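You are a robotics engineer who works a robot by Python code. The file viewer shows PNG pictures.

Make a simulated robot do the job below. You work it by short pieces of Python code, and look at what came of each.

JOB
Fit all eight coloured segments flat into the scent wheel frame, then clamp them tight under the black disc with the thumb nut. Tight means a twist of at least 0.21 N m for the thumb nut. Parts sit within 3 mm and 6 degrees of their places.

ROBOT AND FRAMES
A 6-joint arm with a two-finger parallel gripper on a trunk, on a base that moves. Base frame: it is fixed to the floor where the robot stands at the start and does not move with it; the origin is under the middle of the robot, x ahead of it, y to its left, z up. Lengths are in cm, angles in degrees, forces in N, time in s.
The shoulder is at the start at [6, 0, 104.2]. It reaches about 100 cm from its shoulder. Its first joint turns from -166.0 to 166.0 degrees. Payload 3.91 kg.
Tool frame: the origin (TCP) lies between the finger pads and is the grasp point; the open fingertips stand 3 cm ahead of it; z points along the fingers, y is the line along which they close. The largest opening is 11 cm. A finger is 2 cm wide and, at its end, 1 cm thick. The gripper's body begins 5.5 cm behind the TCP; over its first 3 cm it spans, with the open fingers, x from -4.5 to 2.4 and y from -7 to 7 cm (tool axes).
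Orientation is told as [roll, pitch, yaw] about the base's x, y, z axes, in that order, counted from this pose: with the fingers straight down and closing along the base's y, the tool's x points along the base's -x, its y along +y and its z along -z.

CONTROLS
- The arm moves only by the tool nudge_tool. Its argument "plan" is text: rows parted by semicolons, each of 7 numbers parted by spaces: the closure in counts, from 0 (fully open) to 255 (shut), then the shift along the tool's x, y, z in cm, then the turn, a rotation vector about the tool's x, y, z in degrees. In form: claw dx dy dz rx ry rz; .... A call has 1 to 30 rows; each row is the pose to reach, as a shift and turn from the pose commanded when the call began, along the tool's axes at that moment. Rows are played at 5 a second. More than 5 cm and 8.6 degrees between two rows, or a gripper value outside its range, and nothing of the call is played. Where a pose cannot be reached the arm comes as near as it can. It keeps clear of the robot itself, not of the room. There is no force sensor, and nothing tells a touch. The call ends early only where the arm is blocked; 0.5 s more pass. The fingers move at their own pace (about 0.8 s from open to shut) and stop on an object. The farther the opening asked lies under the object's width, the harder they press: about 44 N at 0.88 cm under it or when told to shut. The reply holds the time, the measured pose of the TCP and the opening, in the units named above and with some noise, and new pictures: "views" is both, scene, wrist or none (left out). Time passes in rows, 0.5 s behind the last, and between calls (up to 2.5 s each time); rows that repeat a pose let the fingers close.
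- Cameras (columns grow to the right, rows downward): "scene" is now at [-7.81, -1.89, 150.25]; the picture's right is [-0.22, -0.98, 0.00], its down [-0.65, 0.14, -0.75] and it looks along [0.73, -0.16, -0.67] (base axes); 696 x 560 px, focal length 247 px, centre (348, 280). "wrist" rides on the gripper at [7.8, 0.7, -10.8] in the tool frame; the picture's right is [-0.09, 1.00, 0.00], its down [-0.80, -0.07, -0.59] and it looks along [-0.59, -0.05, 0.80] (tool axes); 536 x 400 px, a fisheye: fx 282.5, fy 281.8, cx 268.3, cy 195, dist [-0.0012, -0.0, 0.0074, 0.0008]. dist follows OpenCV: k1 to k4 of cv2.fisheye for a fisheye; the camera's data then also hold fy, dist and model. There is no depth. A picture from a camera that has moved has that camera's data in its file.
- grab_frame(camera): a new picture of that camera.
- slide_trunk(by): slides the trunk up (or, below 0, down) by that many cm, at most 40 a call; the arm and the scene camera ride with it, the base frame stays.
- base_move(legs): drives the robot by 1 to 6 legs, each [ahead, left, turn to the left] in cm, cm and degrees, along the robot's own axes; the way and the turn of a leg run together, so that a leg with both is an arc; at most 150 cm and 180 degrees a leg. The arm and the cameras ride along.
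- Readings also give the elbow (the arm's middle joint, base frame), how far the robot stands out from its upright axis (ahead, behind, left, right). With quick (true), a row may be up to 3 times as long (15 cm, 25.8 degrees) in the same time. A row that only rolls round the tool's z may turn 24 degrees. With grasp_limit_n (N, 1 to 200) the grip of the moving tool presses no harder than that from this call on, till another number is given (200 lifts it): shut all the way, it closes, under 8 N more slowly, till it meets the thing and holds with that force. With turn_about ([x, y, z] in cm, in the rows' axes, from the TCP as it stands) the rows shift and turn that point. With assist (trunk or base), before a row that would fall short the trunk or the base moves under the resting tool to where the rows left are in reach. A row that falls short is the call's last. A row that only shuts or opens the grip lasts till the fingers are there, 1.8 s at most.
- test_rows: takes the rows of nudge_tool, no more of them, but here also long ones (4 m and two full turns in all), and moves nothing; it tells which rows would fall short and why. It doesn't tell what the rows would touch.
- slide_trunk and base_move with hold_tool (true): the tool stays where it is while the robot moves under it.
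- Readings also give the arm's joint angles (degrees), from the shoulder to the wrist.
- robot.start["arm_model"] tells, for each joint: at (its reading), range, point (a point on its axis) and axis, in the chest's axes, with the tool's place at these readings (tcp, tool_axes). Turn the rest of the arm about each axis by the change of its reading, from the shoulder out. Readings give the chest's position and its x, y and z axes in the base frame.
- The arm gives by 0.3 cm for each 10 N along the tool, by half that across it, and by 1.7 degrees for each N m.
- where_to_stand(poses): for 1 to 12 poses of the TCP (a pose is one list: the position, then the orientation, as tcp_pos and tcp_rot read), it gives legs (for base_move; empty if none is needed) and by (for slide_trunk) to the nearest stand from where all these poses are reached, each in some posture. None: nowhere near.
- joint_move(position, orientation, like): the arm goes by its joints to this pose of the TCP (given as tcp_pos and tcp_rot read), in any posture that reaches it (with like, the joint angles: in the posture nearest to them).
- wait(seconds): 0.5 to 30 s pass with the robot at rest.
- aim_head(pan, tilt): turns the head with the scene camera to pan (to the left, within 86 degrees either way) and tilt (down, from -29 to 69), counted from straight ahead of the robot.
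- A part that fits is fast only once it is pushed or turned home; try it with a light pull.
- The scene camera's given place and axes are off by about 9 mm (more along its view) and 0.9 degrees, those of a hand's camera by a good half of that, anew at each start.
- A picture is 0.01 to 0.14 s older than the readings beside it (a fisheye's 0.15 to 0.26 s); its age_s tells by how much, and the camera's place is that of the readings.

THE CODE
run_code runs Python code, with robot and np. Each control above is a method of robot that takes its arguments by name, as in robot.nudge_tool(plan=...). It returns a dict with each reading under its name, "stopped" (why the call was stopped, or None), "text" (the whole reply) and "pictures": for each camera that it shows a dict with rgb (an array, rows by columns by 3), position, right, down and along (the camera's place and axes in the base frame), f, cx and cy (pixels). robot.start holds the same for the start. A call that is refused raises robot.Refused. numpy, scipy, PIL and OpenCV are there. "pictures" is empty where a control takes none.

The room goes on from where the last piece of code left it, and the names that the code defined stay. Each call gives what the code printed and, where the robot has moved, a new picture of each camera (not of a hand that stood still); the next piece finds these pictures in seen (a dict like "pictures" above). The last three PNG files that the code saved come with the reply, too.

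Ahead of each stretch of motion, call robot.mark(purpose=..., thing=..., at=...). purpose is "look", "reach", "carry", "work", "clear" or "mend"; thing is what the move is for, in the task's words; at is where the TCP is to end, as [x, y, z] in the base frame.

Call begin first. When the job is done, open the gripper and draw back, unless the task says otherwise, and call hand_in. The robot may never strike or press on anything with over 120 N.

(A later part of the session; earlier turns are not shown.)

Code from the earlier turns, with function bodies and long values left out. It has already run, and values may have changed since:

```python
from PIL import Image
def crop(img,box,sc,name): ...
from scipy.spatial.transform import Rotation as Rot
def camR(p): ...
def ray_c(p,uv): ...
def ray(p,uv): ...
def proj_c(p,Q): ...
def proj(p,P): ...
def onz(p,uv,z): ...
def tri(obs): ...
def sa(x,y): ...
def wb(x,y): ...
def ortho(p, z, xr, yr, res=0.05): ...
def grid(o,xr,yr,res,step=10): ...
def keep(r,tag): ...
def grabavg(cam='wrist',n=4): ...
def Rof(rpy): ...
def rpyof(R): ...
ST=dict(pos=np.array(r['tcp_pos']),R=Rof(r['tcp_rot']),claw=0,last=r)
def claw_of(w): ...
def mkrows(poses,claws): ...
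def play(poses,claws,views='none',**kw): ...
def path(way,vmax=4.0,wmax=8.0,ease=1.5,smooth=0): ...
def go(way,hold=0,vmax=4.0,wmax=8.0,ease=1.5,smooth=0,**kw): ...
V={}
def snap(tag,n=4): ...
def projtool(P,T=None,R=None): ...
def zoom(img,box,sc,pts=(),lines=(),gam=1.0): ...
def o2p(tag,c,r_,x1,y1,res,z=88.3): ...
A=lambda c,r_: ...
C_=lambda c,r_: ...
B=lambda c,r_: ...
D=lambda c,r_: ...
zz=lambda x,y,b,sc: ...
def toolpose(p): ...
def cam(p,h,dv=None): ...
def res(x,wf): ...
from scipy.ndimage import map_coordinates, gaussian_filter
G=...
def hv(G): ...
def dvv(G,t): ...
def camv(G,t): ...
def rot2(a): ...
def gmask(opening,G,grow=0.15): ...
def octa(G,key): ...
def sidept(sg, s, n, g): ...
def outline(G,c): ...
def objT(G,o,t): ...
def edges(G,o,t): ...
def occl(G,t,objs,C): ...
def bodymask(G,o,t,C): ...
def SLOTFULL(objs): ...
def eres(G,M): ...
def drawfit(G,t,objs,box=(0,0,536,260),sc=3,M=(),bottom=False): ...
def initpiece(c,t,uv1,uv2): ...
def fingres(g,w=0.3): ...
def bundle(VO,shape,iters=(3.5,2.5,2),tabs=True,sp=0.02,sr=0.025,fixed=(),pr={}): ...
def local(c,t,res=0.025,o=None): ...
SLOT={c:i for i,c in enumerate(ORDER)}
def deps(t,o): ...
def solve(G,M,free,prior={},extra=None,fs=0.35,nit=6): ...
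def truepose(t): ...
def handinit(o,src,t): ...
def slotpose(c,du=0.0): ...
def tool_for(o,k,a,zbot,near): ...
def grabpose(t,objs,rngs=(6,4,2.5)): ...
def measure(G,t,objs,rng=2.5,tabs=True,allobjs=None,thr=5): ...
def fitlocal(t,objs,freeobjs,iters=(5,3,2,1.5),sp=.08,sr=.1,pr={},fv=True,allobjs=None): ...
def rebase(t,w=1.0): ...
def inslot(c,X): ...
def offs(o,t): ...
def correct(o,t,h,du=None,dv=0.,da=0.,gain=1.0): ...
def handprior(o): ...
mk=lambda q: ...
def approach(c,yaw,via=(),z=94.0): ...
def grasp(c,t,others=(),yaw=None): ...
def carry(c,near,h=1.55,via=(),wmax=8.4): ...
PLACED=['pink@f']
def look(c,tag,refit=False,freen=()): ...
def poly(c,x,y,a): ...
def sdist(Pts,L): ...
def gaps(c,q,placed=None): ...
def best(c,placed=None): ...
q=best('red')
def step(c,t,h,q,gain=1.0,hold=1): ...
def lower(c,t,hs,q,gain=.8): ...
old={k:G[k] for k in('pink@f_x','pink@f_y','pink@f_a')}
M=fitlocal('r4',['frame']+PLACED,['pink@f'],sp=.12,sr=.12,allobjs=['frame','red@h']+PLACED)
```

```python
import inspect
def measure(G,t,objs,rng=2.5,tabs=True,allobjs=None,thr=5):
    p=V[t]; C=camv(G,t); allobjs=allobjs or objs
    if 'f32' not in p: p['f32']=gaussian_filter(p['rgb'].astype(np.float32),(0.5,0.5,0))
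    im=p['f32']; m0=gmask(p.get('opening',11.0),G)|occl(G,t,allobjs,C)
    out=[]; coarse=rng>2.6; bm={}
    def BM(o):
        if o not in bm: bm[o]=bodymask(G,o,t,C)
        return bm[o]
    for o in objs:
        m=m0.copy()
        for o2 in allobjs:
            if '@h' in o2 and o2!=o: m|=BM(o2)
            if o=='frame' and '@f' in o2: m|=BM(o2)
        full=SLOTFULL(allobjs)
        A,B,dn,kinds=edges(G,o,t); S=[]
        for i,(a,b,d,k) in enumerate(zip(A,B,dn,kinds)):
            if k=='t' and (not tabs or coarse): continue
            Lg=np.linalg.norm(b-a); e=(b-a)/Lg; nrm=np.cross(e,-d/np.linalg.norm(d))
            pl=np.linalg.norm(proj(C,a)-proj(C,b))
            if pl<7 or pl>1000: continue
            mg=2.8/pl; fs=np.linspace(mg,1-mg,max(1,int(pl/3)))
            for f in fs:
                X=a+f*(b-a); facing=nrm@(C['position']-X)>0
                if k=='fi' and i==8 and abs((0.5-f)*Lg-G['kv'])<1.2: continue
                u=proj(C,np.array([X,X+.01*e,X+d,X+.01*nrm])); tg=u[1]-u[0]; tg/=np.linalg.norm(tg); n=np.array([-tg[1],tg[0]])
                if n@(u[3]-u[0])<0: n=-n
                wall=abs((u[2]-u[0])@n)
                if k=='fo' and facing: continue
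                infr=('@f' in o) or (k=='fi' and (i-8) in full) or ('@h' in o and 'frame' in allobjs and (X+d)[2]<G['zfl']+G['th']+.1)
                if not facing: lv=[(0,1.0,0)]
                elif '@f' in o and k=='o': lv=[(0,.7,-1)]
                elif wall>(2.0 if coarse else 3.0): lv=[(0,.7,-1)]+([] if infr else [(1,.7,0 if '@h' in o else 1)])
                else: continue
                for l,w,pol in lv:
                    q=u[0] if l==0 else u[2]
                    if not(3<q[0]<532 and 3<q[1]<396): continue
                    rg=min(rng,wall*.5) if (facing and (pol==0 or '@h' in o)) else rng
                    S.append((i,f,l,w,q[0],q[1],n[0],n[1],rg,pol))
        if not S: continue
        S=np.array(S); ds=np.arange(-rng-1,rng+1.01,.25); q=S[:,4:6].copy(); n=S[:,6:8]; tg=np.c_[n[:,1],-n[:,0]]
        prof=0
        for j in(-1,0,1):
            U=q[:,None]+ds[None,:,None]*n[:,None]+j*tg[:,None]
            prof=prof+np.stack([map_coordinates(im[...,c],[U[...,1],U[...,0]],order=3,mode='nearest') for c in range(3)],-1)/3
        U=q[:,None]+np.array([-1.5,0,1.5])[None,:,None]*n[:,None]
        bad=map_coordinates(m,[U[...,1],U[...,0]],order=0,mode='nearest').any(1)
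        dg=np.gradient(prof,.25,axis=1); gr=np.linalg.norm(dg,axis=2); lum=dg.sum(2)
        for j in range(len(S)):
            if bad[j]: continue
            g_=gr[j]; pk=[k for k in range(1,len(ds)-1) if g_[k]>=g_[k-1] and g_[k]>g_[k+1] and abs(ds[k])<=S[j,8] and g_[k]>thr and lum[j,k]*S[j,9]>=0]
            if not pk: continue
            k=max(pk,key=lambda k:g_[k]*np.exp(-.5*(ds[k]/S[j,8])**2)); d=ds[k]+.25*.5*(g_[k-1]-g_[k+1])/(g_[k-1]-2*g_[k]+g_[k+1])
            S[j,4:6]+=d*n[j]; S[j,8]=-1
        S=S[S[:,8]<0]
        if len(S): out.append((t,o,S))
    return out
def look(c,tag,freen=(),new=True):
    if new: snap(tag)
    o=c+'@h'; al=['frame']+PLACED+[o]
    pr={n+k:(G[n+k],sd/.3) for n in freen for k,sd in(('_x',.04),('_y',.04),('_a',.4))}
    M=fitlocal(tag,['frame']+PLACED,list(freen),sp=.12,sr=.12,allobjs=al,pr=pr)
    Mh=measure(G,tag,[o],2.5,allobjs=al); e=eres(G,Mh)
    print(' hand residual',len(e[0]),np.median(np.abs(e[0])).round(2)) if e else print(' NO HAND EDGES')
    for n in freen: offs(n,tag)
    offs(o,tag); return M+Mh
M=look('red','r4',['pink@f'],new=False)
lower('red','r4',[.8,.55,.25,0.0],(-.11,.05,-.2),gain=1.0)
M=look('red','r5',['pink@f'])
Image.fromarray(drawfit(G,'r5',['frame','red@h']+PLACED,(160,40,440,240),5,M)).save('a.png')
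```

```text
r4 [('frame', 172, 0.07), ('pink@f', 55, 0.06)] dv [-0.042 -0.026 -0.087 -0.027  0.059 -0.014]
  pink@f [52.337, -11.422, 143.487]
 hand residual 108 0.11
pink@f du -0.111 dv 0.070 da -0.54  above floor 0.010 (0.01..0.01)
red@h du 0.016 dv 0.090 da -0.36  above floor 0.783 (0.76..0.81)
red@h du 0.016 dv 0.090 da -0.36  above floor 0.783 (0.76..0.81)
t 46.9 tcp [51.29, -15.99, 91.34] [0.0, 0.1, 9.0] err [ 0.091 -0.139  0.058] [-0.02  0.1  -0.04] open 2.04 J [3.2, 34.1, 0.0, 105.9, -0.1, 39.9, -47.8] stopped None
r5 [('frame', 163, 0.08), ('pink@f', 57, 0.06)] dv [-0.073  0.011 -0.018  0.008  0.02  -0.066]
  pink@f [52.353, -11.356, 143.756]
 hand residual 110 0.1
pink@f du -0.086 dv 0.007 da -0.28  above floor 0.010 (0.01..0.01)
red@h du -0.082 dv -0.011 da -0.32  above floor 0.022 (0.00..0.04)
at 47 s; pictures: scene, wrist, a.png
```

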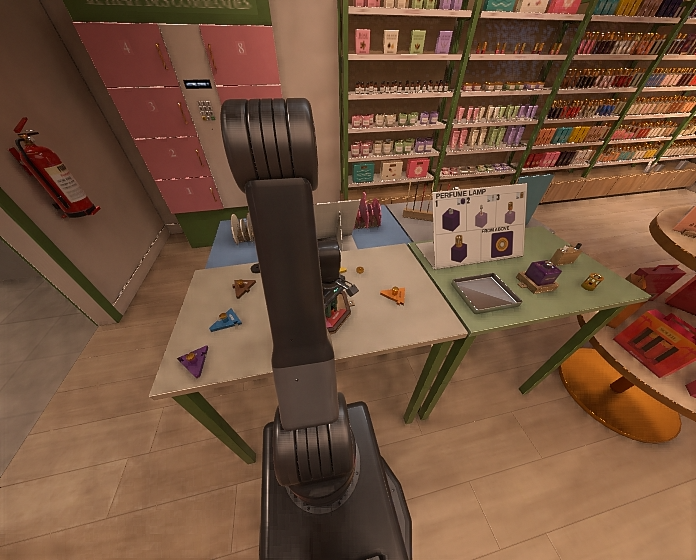

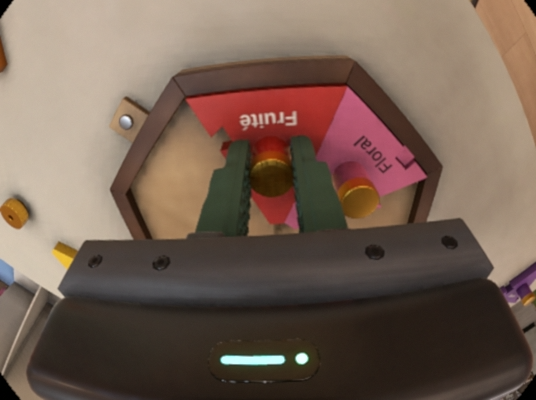

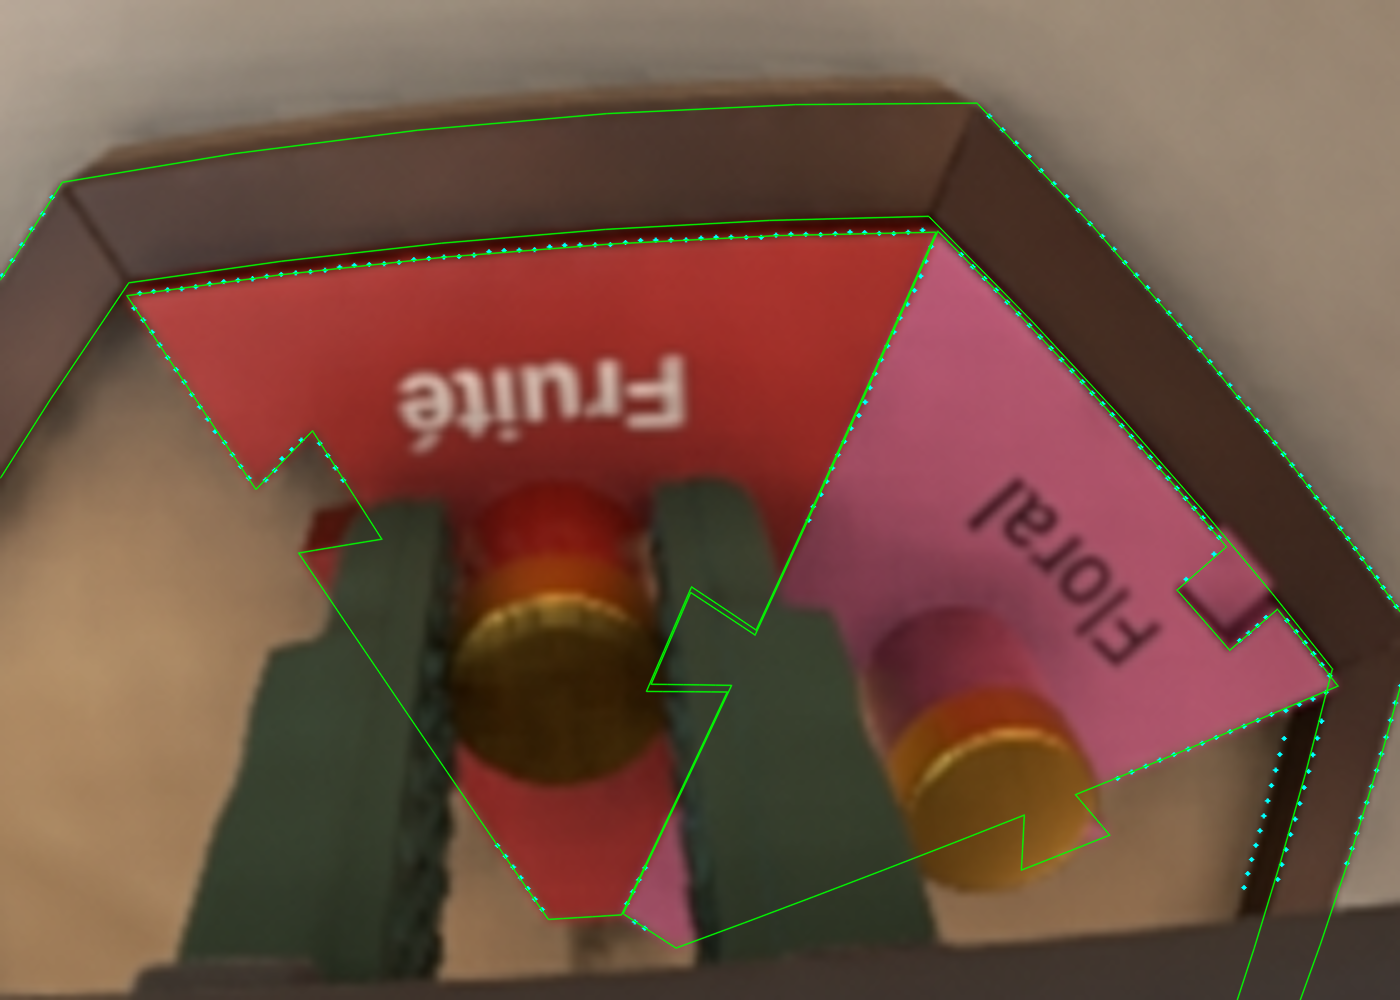

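```python
def mkrows(poses,claws):
    D=np.array([ST['R'].T@(P-ST['pos']) for P,R in poses]); RV=np.array([Rot.from_matrix(ST['R'].T@R).as_rotvec(degrees=True) for P,R in poses])
    if np.abs(RV[:,:2]).max()<1e-3:
        RV[:,2]=np.degrees(np.unwrap(np.radians(np.r_[0,RV[:,2]])))[1:]; RV[:,:2]=0
    return '; '.join('%d %.3f %.3f %.3f %.3f %.3f %.3f'%(c,*d,*rv) for c,d,rv in zip(claws,D,RV))
CO=claw_of(3.7)
def release(c,t,tag):
    K,e=offs(c+'@h',t); x,y,z=ST['pos']; yw=ST['yaw']
    robot.mark(purpose='clear',thing=c+' segment',at=[round(x,2),round(y,2),round(z+4.8,2)])
    r=play([mk((x,y,z+d,yw)) for d in(0,1,3,4.8)],[CO]*4)
    snap(tag); o=c+'@f'
    G[o+'_x'],G[o+'_y'],G[o+'_a']=K[0],K[1],G['fa']+45*SLOT[c]+e
    PLACED.append(o)
    pr={n+k:(G[n+k],sd/.3) for n in PLACED for k,sd in(('_x',.05),('_y',.05),('_a',.5))}
    M=fitlocal(tag,['frame']+PLACED,PLACED,sp=.12,sr=.12,pr=pr)
    for n in PLACED: offs(n,tag)
    return M
G['pink@f_dz']=0
M=release('red','r5','r6')
Image.fromarray(drawfit(G,'r6',['frame']+PLACED,(100,20,460,250),3.5,M)).save('a.png')
def approach(c,yaw,via=None,z=94.0,wmax=16):
    robot.mark(purpose='reach',thing=c+' segment',at=[round(G[c+'_x'],2),round(G[c+'_y'],2),round(G['zt']+G['th']+3.25,2)])
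    k=np.array([G[c+'_x'],G[c+'_y']]); d=k-ST['pos'][:2]; d/=np.linalg.norm(d)
    via=[(k[0]-2.5*d[0],k[1]-2.5*d[1],96.2,yaw-np.sign(yaw-ST['yaw'])*3)] if via is None else via
    return go(list(via)+[(k[0],k[1],z,yaw,CO)],smooth=1.5,hold=1,ease=2,wmax=wmax)
try:
    r=approach('yellow',G['yellow_a']-180)
except robot.Refused as e:
    print('refused',e)
else:
    snap('y1'); M=fitlocal('y1',['yellow'],['yellow'],iters=(7,4,2,1.5))
    Image.fromarray(drawfit(G,'y1',['yellow','green'],(100,0,460,250),3.5,M)).save('b.png')
```

```text
red@h du -0.082 dv -0.011 da -0.32  above floor 0.022 (0.00..0.04)
t 48.5 tcp [51.18, -16.02, 96.04] [0.0, 0.1, 9.0] err [-0.019 -0.169 -0.042] [-0.02  0.1  -0.04] open 3.71 J [3.3, 28.5, 0.0, 103.7, -0.1, 47.8, -48.0] stopped None
r6 [('frame', 179, 0.08), ('pink@f', 94, 0.07), ('red@f', 134, 0.1)] dv [-0.112 -0.04  -0.2    0.013 -0.129  0.04 ]
  pink@f [52.357, -11.347, 143.77]
  red@f [51.22, -16.029, 188.737]
pink@f du -0.084 dv -0.003 da -0.26  above floor 0.000 (0.00..0.00)
red@f du -0.084 dv -0.037 da -0.29  above floor 0.000 (0.00..0.00)
refused row 2 steps farther than a row can; nothing moved
at 49 s; pictures: scene, wrist, a.png
```

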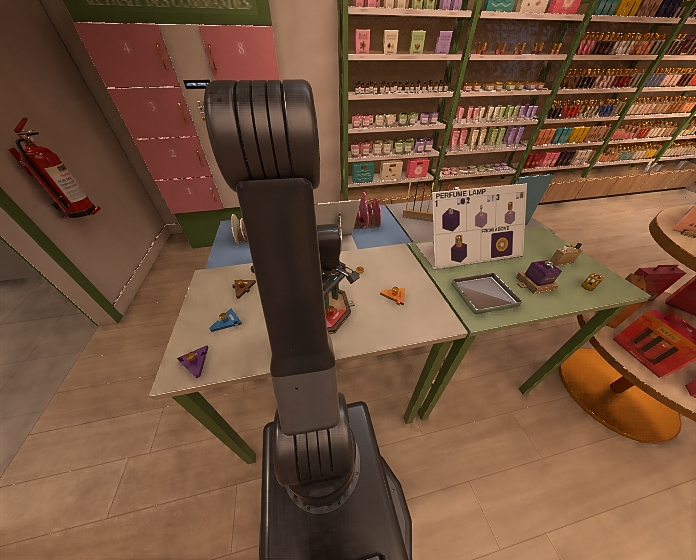

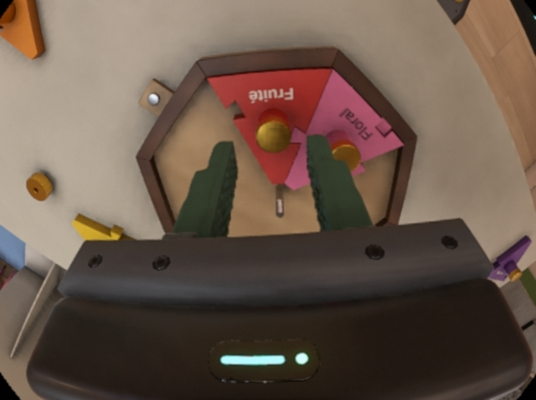

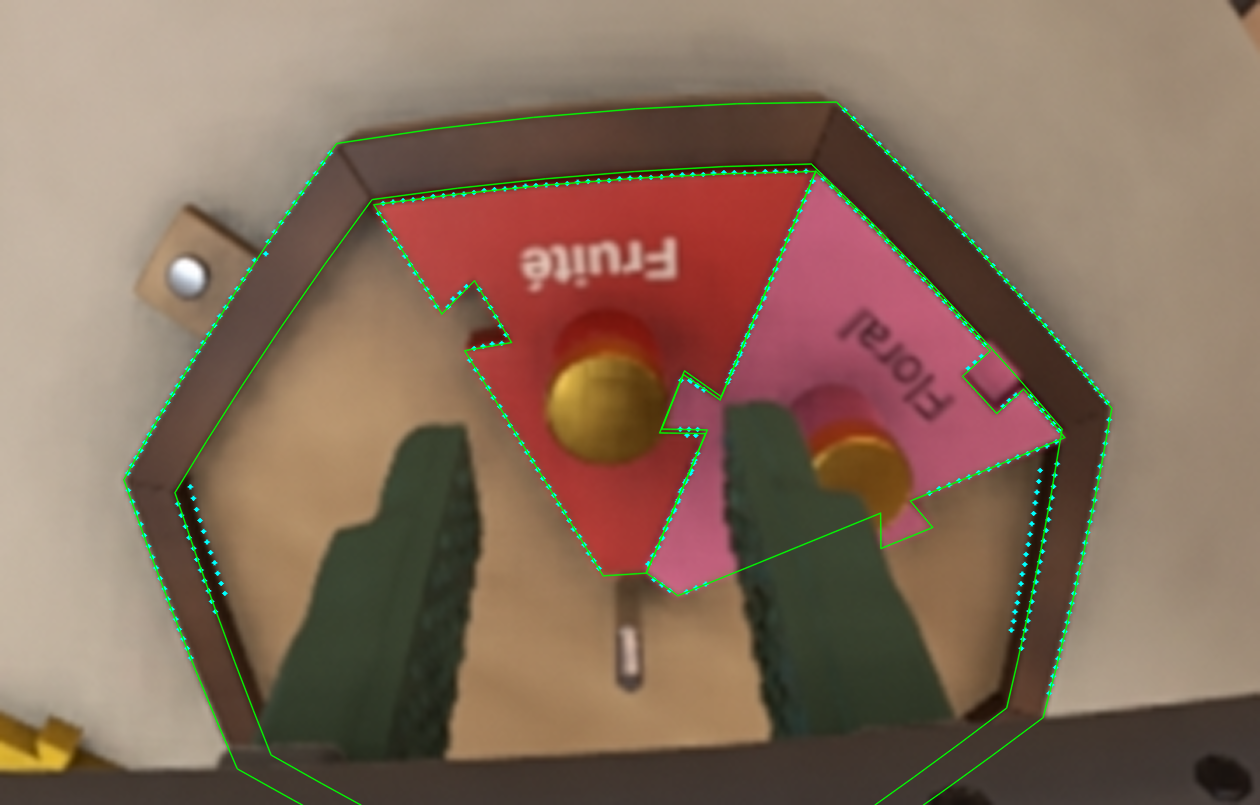

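```python
r=approach('yellow',G['yellow_a']-180,wmax=8.4)
snap('y1'); M=fitlocal('y1',['yellow'],['yellow'],iters=(7,4,2,1.5))
Image.fromarray(drawfit(G,'y1',['yellow','green'],(100,0,460,250),3.5,M)).save('b.png')
```

```text
t 53.0 tcp [67.2, -33.9, 93.83] [0.0, -0.2, -136.7] err [ 0.009 -0.016 -0.17 ] [-0.14  0.15  0.25] open 3.71 J [6.6, 54.6, 0.0, 58.4, -0.3, 66.9, 94.4] stopped None
y1 [('yellow', 183, 0.08)] dv [-0.    -0.    -0.056 -0.019  0.017 -0.   ]
  yellow [67.166, -33.739, 43.239]
at 53 s; pictures: scene, wrist, b.png
```

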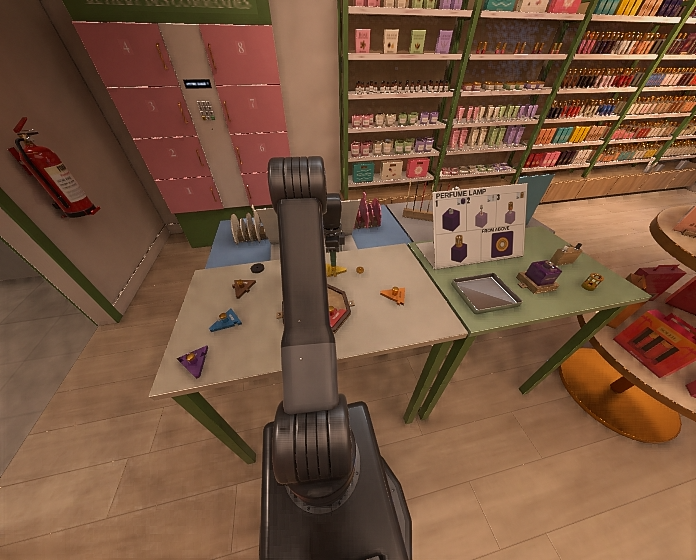

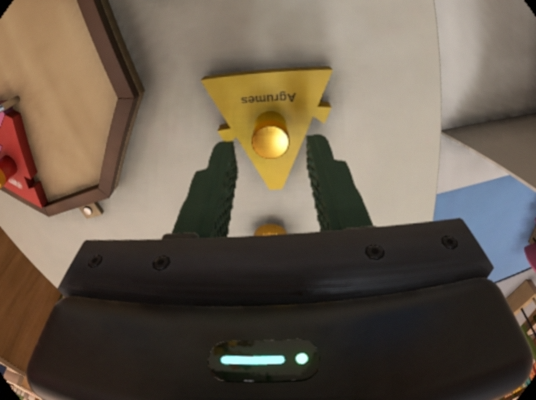

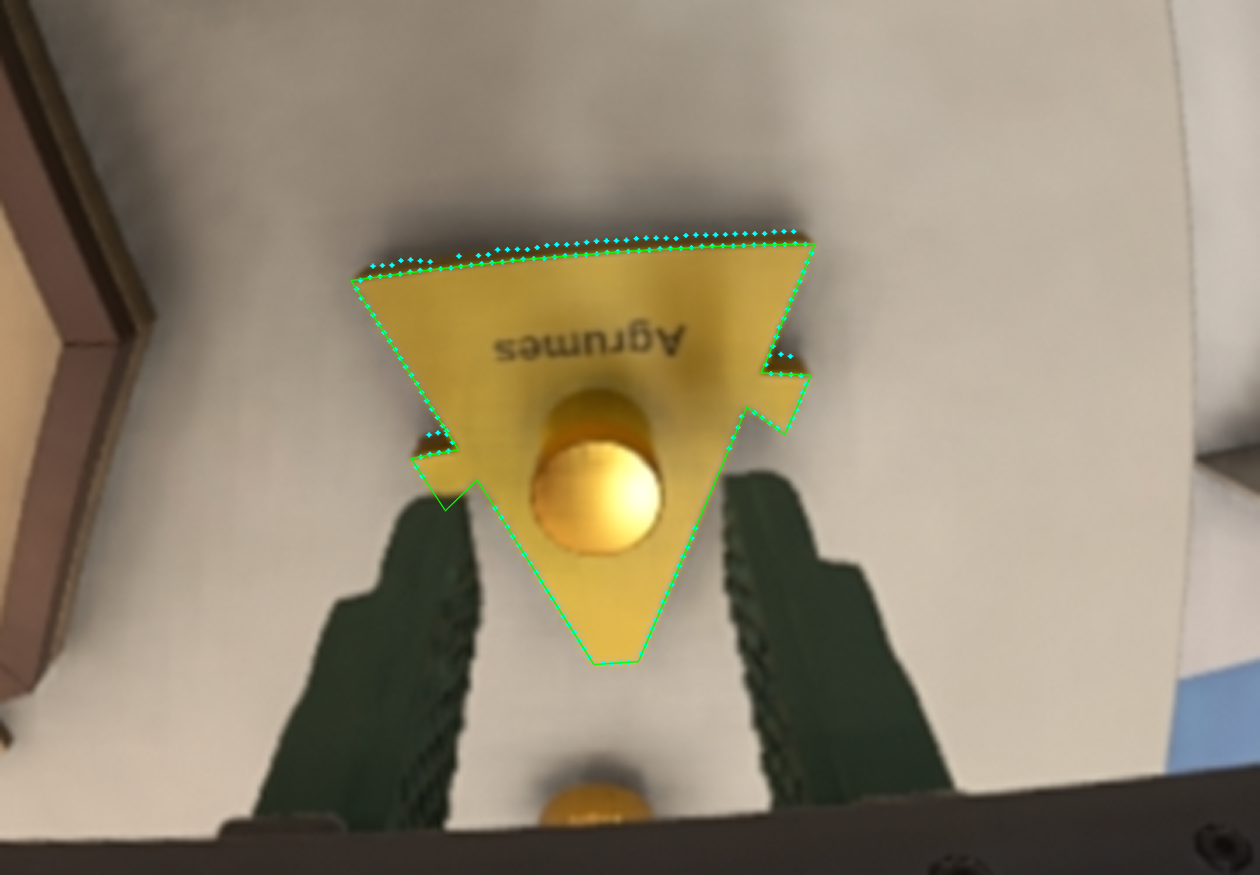

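```python
def carry(c,near,h=1.55,wmax=8.5):
    k,a=slotpose(c,-.1); tg=tool_for(c+'@h',k,a,G['zfl']+h,near); print('hover',np.round(tg,2))
    robot.mark(purpose='carry',thing=c+' segment',at=[round(float(v),2) for v in(tg[0],tg[1],tg[2]-h)])
    x,y,z=ST['pos']; yw=ST['yaw']; d=np.array(tg[:2])-[x,y]; d/=np.linalg.norm(d); dy=tg[3]-yw; e=np.sign(dy)*min(abs(dy)*.1,12)
    way=[(x,y,z+1.2,yw),(x+.7*d[0],y+.7*d[1],z+4.4,yw+.7*e),(x+3.5*d[0],y+3.5*d[1],96.0,yw+2*e),(tg[0]-1.*d[0],tg[1]-1.*d[1],96.0,tg[3]-.1*e),(tg[0],tg[1],94.9,tg[3]),tg]
    P,C,y=path(way,3.2,wmax,2.5,1); P+=[P[-1]]*2; C+=[255]*2
    print(len(P),'rows'); assert len(P)<=32
    r=play(P[:30],C[:30]); ST['yaw']=y; return r
M=grasp('yellow','y1',[])
r=carry('yellow',54)
M=look('yellow','y2'); q=best('yellow')
Image.fromarray(drawfit(G,'y2',['frame','yellow@h']+PLACED,(100,30,460,250),4,M)).save('a.png')
```

```text
rebase [-0.066  0.124 -0.14 ] [-0.165  0.048  0.262]
t 54.7 tcp [67.11, -34.04, 90.26] [-0.3, -0.2, -137.0] err [-0.056 -0.301  0.121] [ 0.08  0.35 -0.05] open 2.03 J [6.6, 57.6, 0.0, 59.0, -0.1, 63.6, 94.7] stopped None
yellow_g [('yellow@t', 182, 0.08)] dv [-0.     0.     0.033 -0.042  0.063  0.   ]
  yellow@t [67.138, -33.874, 43.666]
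yellow@h [-0.013  0.029 -3.348] -179.18077863553125 0.304246083688309 0.08027073464479414
hover [ 53.8  -20.19  92.84  53.21]
29 rows
t 60.8 tcp [54.01, -20.23, 92.98] [0.0, 0.1, 53.3] err [ 0.207 -0.038  0.144] [-0.08  0.06  0.09] open 2.02 J [5.2, 36.3, 0.0, 96.7, -0.1, 46.9, -94.1] stopped None
y2 [('frame', 191, 0.09), ('pink@f', 35, 0.12), ('red@f', 54, 0.17)] dv [-0.235 -0.174 -0.042 -0.323  0.095  0.2  ]
 hand residual 176 0.16
yellow@h du -0.047 dv 0.217 da 0.19  above floor 1.712 (1.66..1.76)
best yellow [-0.088  0.003 -0.138] min gap 0.047
at 61 s; pictures: scene, wrist, a.png
```

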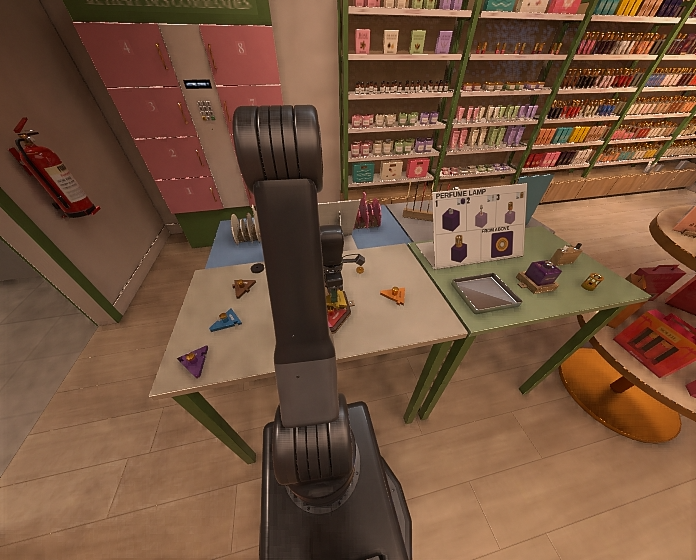

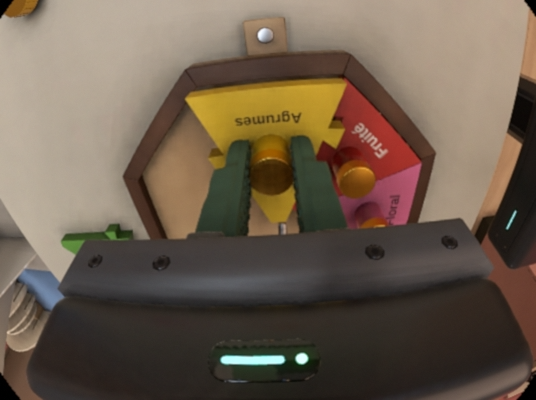

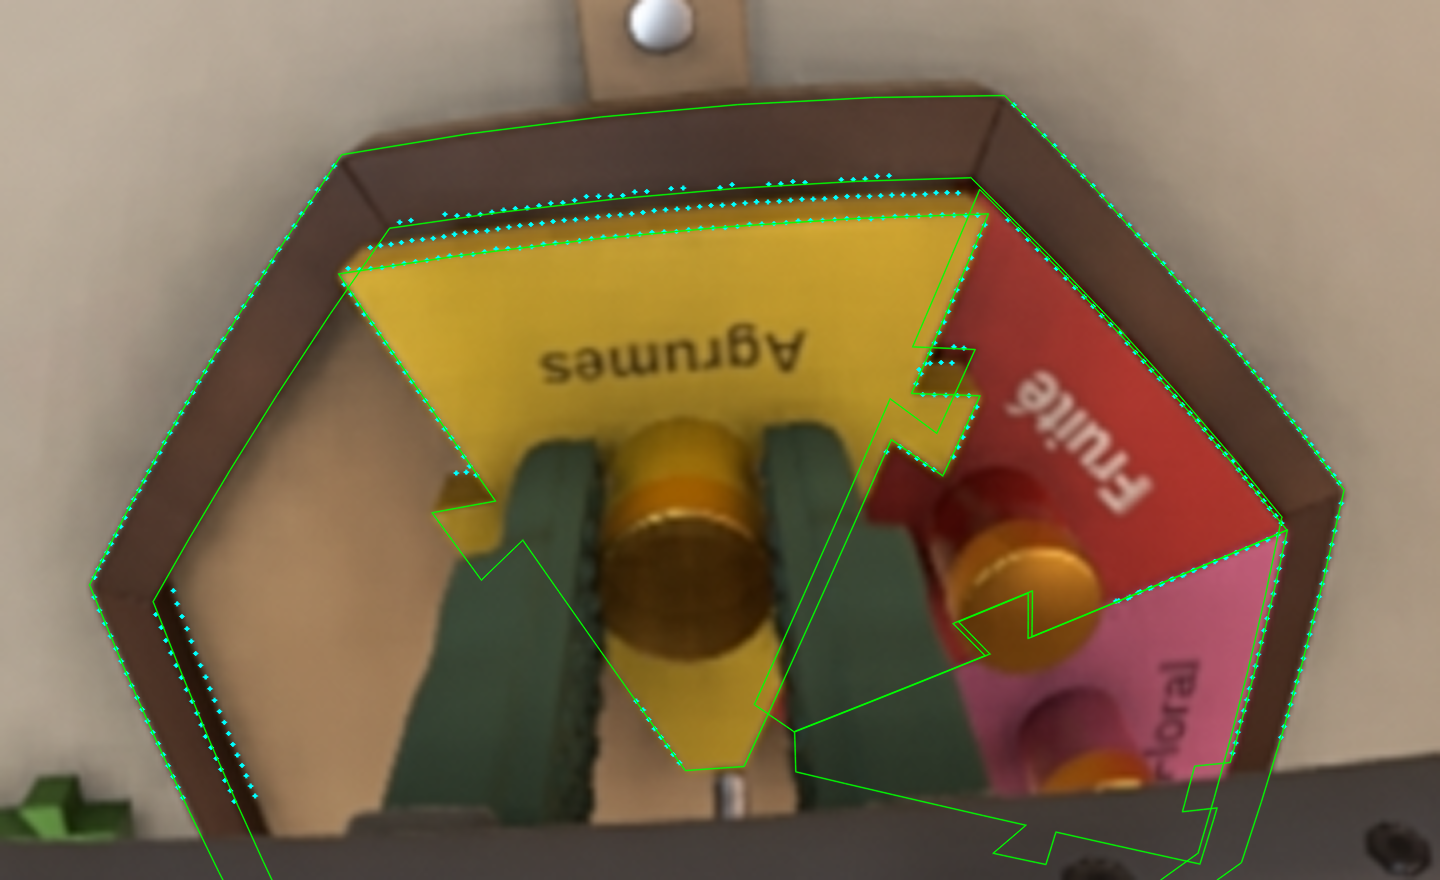

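```python
_measure=measure
def measure(G,t,objs,rng=2.5,tabs=True,allobjs=None,thr=5):
    out=_measure(G,t,objs,rng,tabs,allobjs,thr); al=allobjs or objs
    drop=[8+SLOT[o.split('@')[0]] for o in al if '@h' in o or '@f' in o]
    out=[(t_,o,S[~np.isin(S[:,0],drop)] if o=='frame' else S) for t_,o,S in out]
    return [m for m in out if len(m[2])]
M=look('yellow','y2',new=False)
step('yellow','y2',1.3,q,.9)
M=look('yellow','y3')
```

```text
y2 [('frame', 158, 0.06), ('pink@f', 35, 0.08), ('red@f', 52, 0.1)] dv [-0.258 -0.214 -0.074 -0.005 -0.054  0.124]
 hand residual 176 0.16
yellow@h du -0.027 dv 0.217 da 0.11  above floor 1.679 (1.66..1.71)
yellow@h du -0.027 dv 0.217 da 0.11  above floor 1.679 (1.66..1.71)
t 61.5 tcp [53.8, -20.27, 92.76] [0.1, 0.0, 52.7] err [ 0.121 -0.235  0.303] [ 0.06  0.08 -0.29] open 2.02 J [5.2, 36.5, 0.0, 97.2, -0.1, 46.2, -93.6] stopped None
y3 [('frame', 155, 0.06), ('pink@f', 34, 0.07), ('red@f', 52, 0.07)] dv [-0.104 -0.176 -0.099  0.098  0.027  0.496]
 hand residual 177 0.16
yellow@h du 0.009 dv 0.039 da -0.16  above floor 1.456 (1.43..1.49)
at 62 s; pictures: scene, wrist
```

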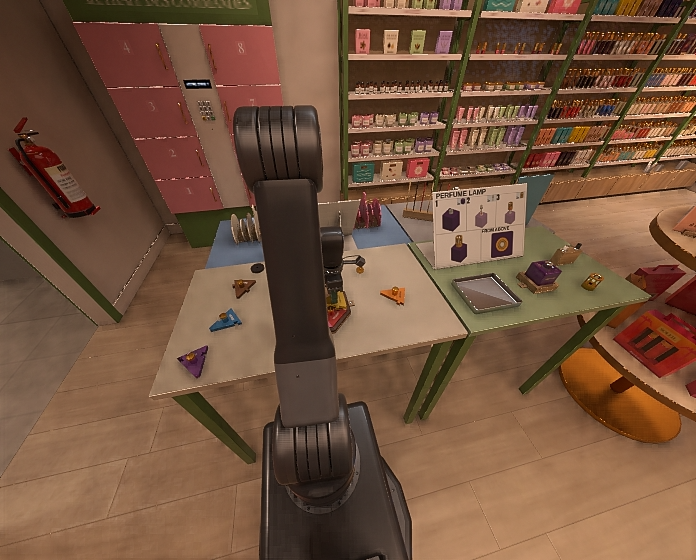

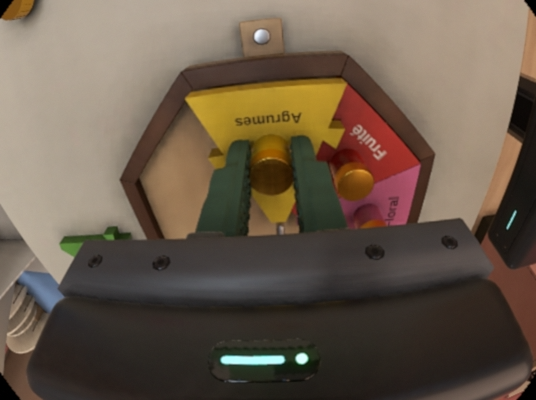

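```python
lower('yellow','y3',[1.3,1.05,.85],q,gain=1.0)
M=look('yellow','y4',['red@f'])
Image.fromarray(drawfit(G,'y4',['frame','yellow@h']+PLACED,(160,40,440,240),5,M)).save('a.png')
```

```text
yellow@h du 0.009 dv 0.039 da -0.16  above floor 1.456 (1.43..1.49)
t 62.4 tcp [53.92, -20.0, 92.15] [0.2, 0.1, 52.8] err [ 0.213 -0.065  0.299] [ 0.04  0.22 -0.21] open 2.02 J [5.0, 37.3, 0.0, 97.4, -0.2, 45.3, -93.5] stopped None
y4 [('frame', 152, 0.06), ('pink@f', 35, 0.07), ('red@f', 53, 0.04)] dv [-0.238 -0.247  0.148  0.179  0.222 -0.06 ]
  red@f [51.225, -16.013, 188.891]
 hand residual 117 0.1
red@f du -0.091 dv -0.052 da -0.14  above floor 0.000 (0.00..0.00)
yellow@h du -0.132 dv 0.011 da -0.52  above floor 0.897 (0.87..0.94)
at 62 s; pictures: scene, wrist, a.png
```

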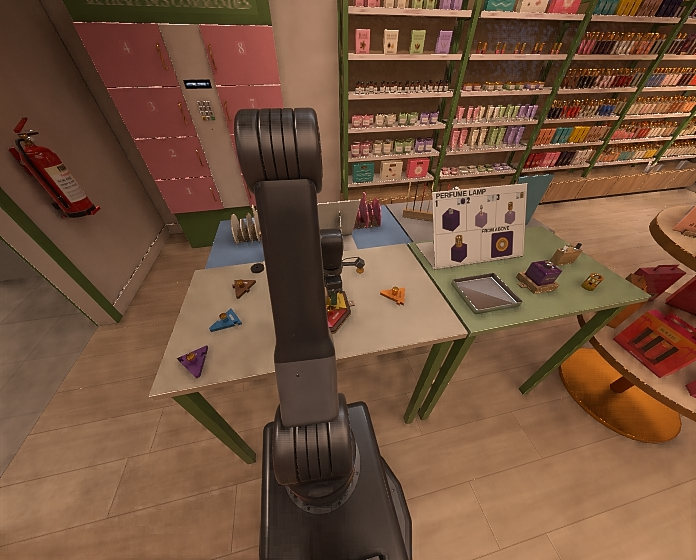

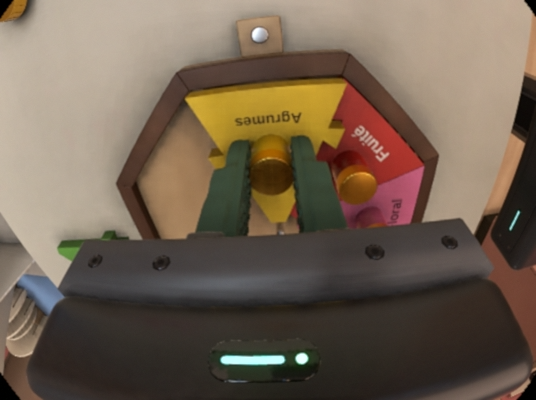

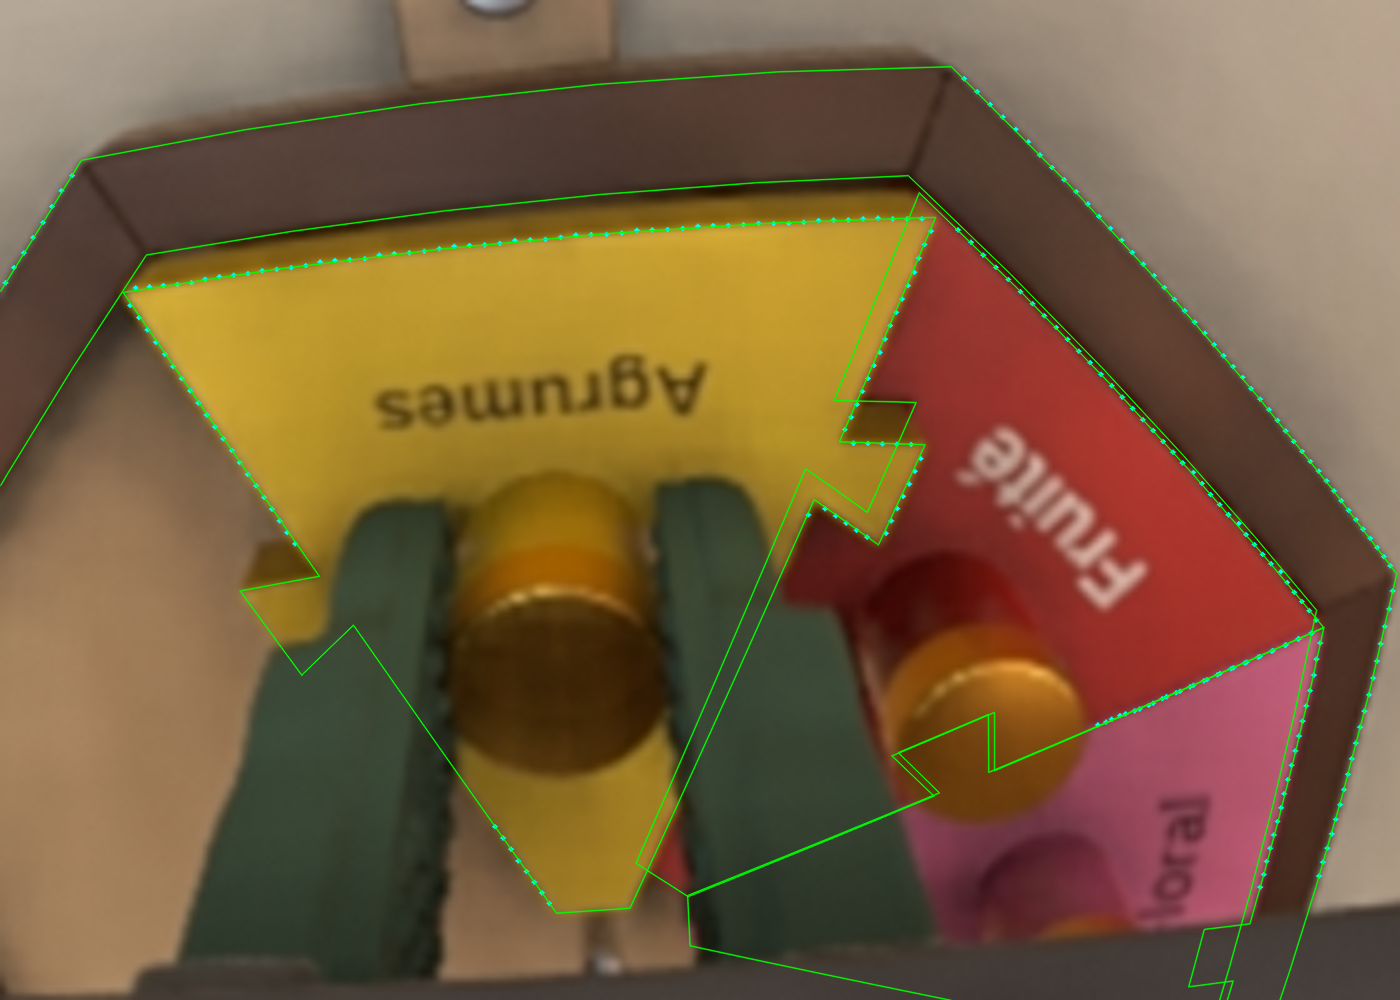

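```python
lower('yellow','y4',[.65,.3,0.0],(-.10,0,-.1),gain=.8)
M=look('yellow','y5',['red@f'])
K,e=offs('yellow@h','y5')
if K[2]-G['zfl']<0.15:
    M=release('yellow','y5','y6')
    Image.fromarray(drawfit(G,'y6',['frame']+PLACED,(100,20,460,250),3.5,M)).save('a.png')
```

```text
yellow@h du -0.132 dv 0.011 da -0.52  above floor 0.897 (0.87..0.94)
t 63.2 tcp [53.85, -19.93, 91.32] [-0.3, 0.0, 53.5] err [0.165 0.02  0.367] [-0.18 -0.24  0.15] open 2.02 J [5.1, 38.1, 0.0, 97.9, 0.0, 43.8, -94.3] stopped None
y5 [('frame', 145, 0.06), ('pink@f', 31, 0.11), ('red@f', 56, 0.04)] dv [-0.028 -0.196 -0.026  0.087  0.199 -0.009]
  red@f [51.211, -15.999, 189.181]
 hand residual 119 0.1
red@f du -0.080 dv -0.068 da 0.15  above floor 0.000 (0.00..0.00)
yellow@h du -0.207 dv -0.039 da 0.10  above floor -0.026 (-0.05..0.01)
yellow@h du -0.207 dv -0.039 da 0.10  above floor -0.026 (-0.05..0.01)
yellow@h du -0.207 dv -0.039 da 0.10  above floor -0.026 (-0.05..0.01)
t 64.9 tcp [53.9, -20.09, 95.85] [-0.3, 0.0, 53.5] err [ 0.215 -0.14   0.097] [-0.18 -0.24  0.15] open 3.77 J [5.1, 33.0, 0.0, 96.0, 0.1, 50.7, -94.3] stopped None
y6 [('frame', 146, 0.06), ('pink@f', 41, 0.04), ('red@f', 59, 0.08), ('yellow@f', 133, 0.06)] dv [-0.04  -0.153  0.032  0.039  0.019 -0.047]
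  pink@f [52.318, -11.292, 144.309]
  red@f [51.198, -15.981, 189.244]
  yellow@f [53.782, -20.071, 234.173]
pink@f du -0.020 dv -0.024 da 0.28  above floor 0.000 (0.00..0.00)
red@f du -0.070 dv -0.088 da 0.21  above floor 0.000 (0.00..0.00)
yellow@f du -0.199 dv -0.059 da 0.14  above floor 0.000 (0.00..0.00)
at 65 s; pictures: scene, wrist, a.png
```

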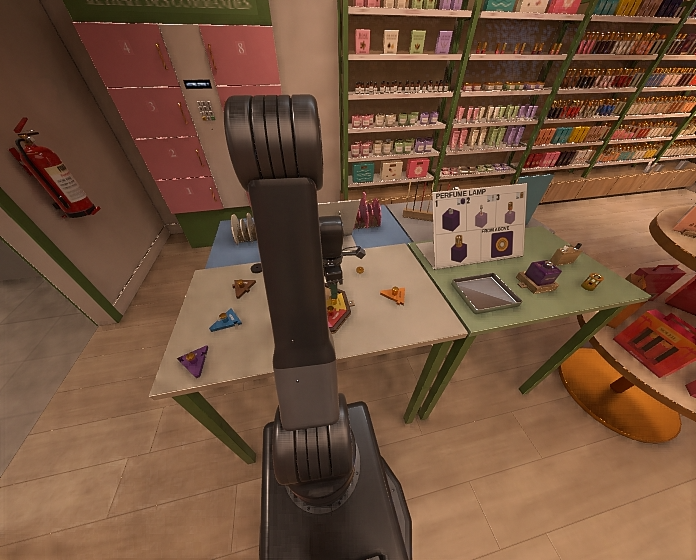

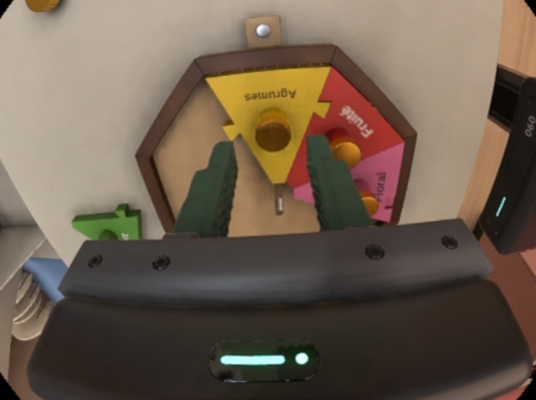

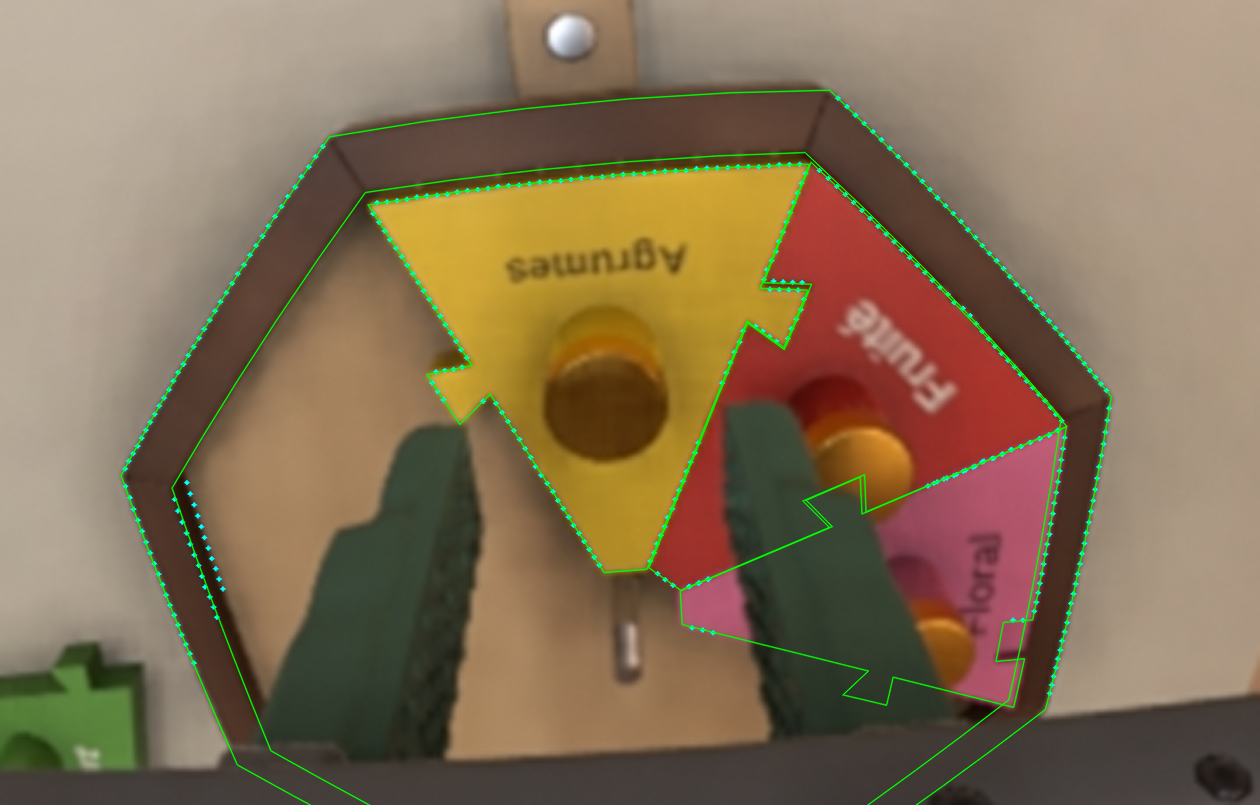

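```python
def goto_piece(c,yaw,others=()):
    r=approach(c,yaw,wmax=8.5)
    t=c+'_1'; snap(t); M=fitlocal(t,[c],[c],iters=(8,5,3,2,1.5))
    Image.fromarray(drawfit(G,t,[c]+list(others),(100,0,460,250),3,M)).save('b.png')
    return M
M=goto_piece('green',G['green_a']-180)
```

```text
t 68.7 tcp [75.47, -22.39, 94.18] [-0.2, -0.2, -56.7] err [ 0.017 -0.114  0.18 ] [-0.28  0.06 -0.01] open 3.77 J [-6.5, 52.7, 0.0, 61.9, -0.2, 65.2, 27.5] stopped None
green_1 [('green', 197, 0.11)] dv [-0.    -0.    -0.05   0.034  0.004 -0.   ]
  green [75.454, -22.313, 123.493]
at 69 s; pictures: scene, wrist, b.png
```

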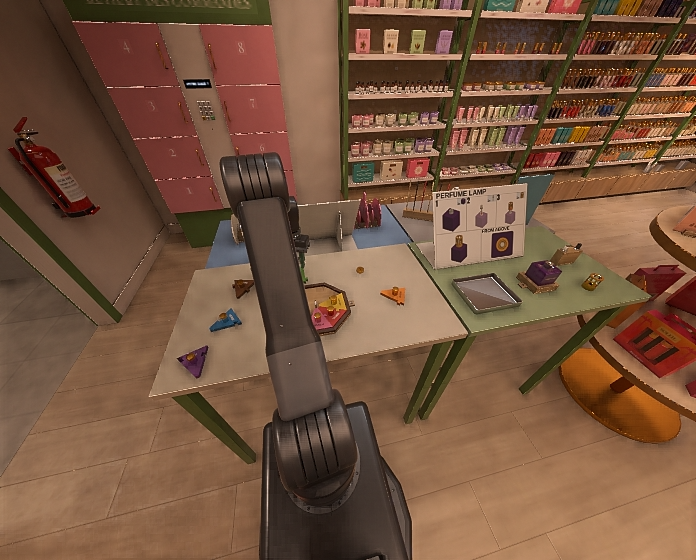

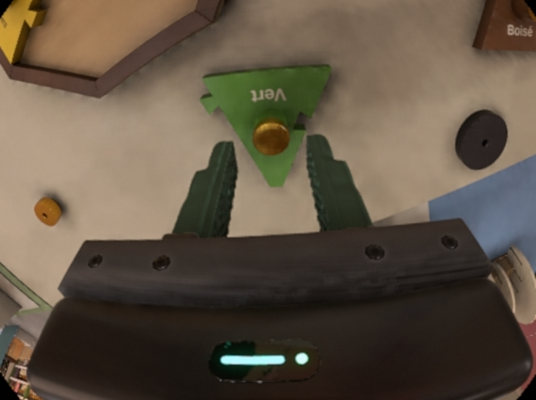

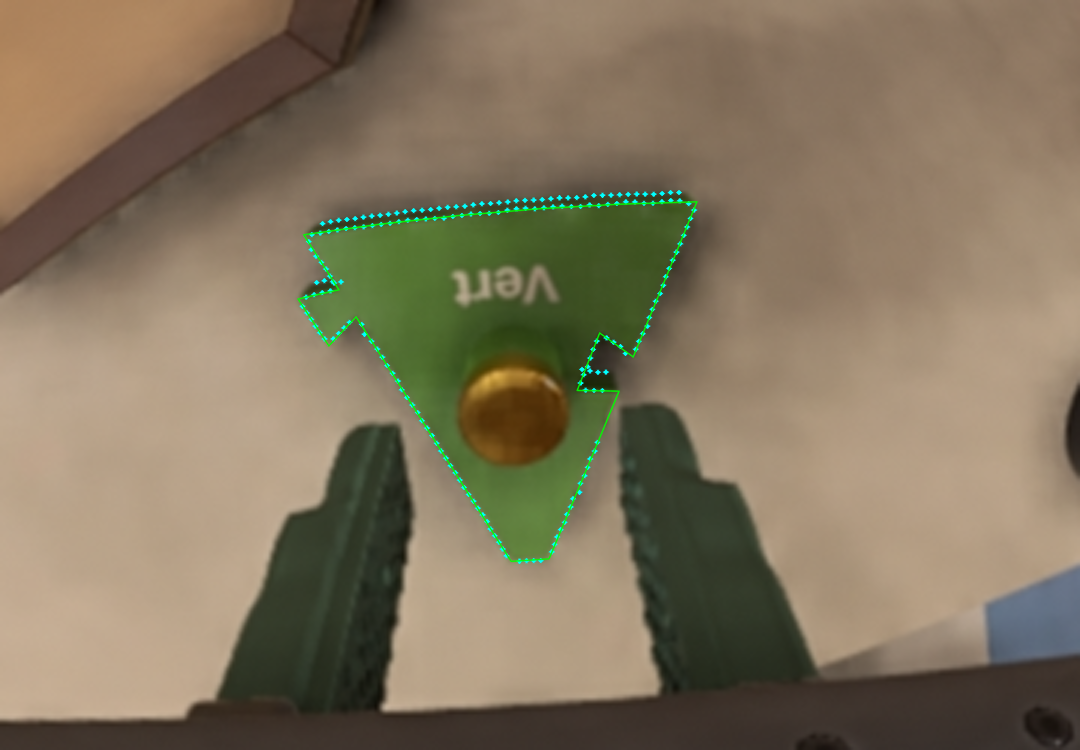

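```python
M=grasp('green','green_1',[])
r=carry('green',99,h=1.5)
M=look('green','g2',['yellow@f']); q=best('green')
Image.fromarray(drawfit(G,'g2',['frame','green@h']+PLACED,(100,30,460,250),3.5,M)).save('a.png')
```

```text
rebase [ 0.068 -0.159  0.097] [-0.165  0.11  -0.064]
t 70.6 tcp [75.65, -22.37, 90.16] [-0.3, -0.1, -56.6] err [ 0.196 -0.057  0.021] [-0.25  0.2   0.09] open 2.05 J [-6.4, 55.8, 0.0, 63.0, -0.3, 61.1, 27.3] stopped None
green_g [('green@t', 183, 0.12)] dv [0.    0.    0.016 0.049 0.048 0.   ]
  green@t [75.412, -22.118, 123.462]
green@h [-0.233  0.022 -3.302] -179.92124679800955 0.23349022218652166 0.02360652181427682
hover [ 58.46 -21.08  92.74  98.95]
25 rows
t 75.7 tcp [58.48, -21.01, 92.79] [-0.1, 0.1, 98.8] err [0.019 0.068 0.051] [-0.08 -0.11 -0.15] open 2.05 J [2.3, 39.9, 0.0, 90.4, -0.1, 49.7, -136.8] stopped None
g2 [('frame', 160, 0.06), ('red@f', 22, 0.18), ('yellow@f', 55, 0.04)] dv [-0.086 -0.176 -0.15  -0.091  0.181 -0.015]
  yellow@f [53.766, -20.055, 234.233]
 hand residual 176 0.14
yellow@f du -0.202 dv -0.081 da 0.20  above floor 0.000 (0.00..0.00)
green@h du -0.011 dv 0.065 da -0.23  above floor 1.550 (1.52..1.59)
best green [-0.223  0.07   0.162] min gap 0.055
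at 76 s; pictures: scene, wrist, a.png
```

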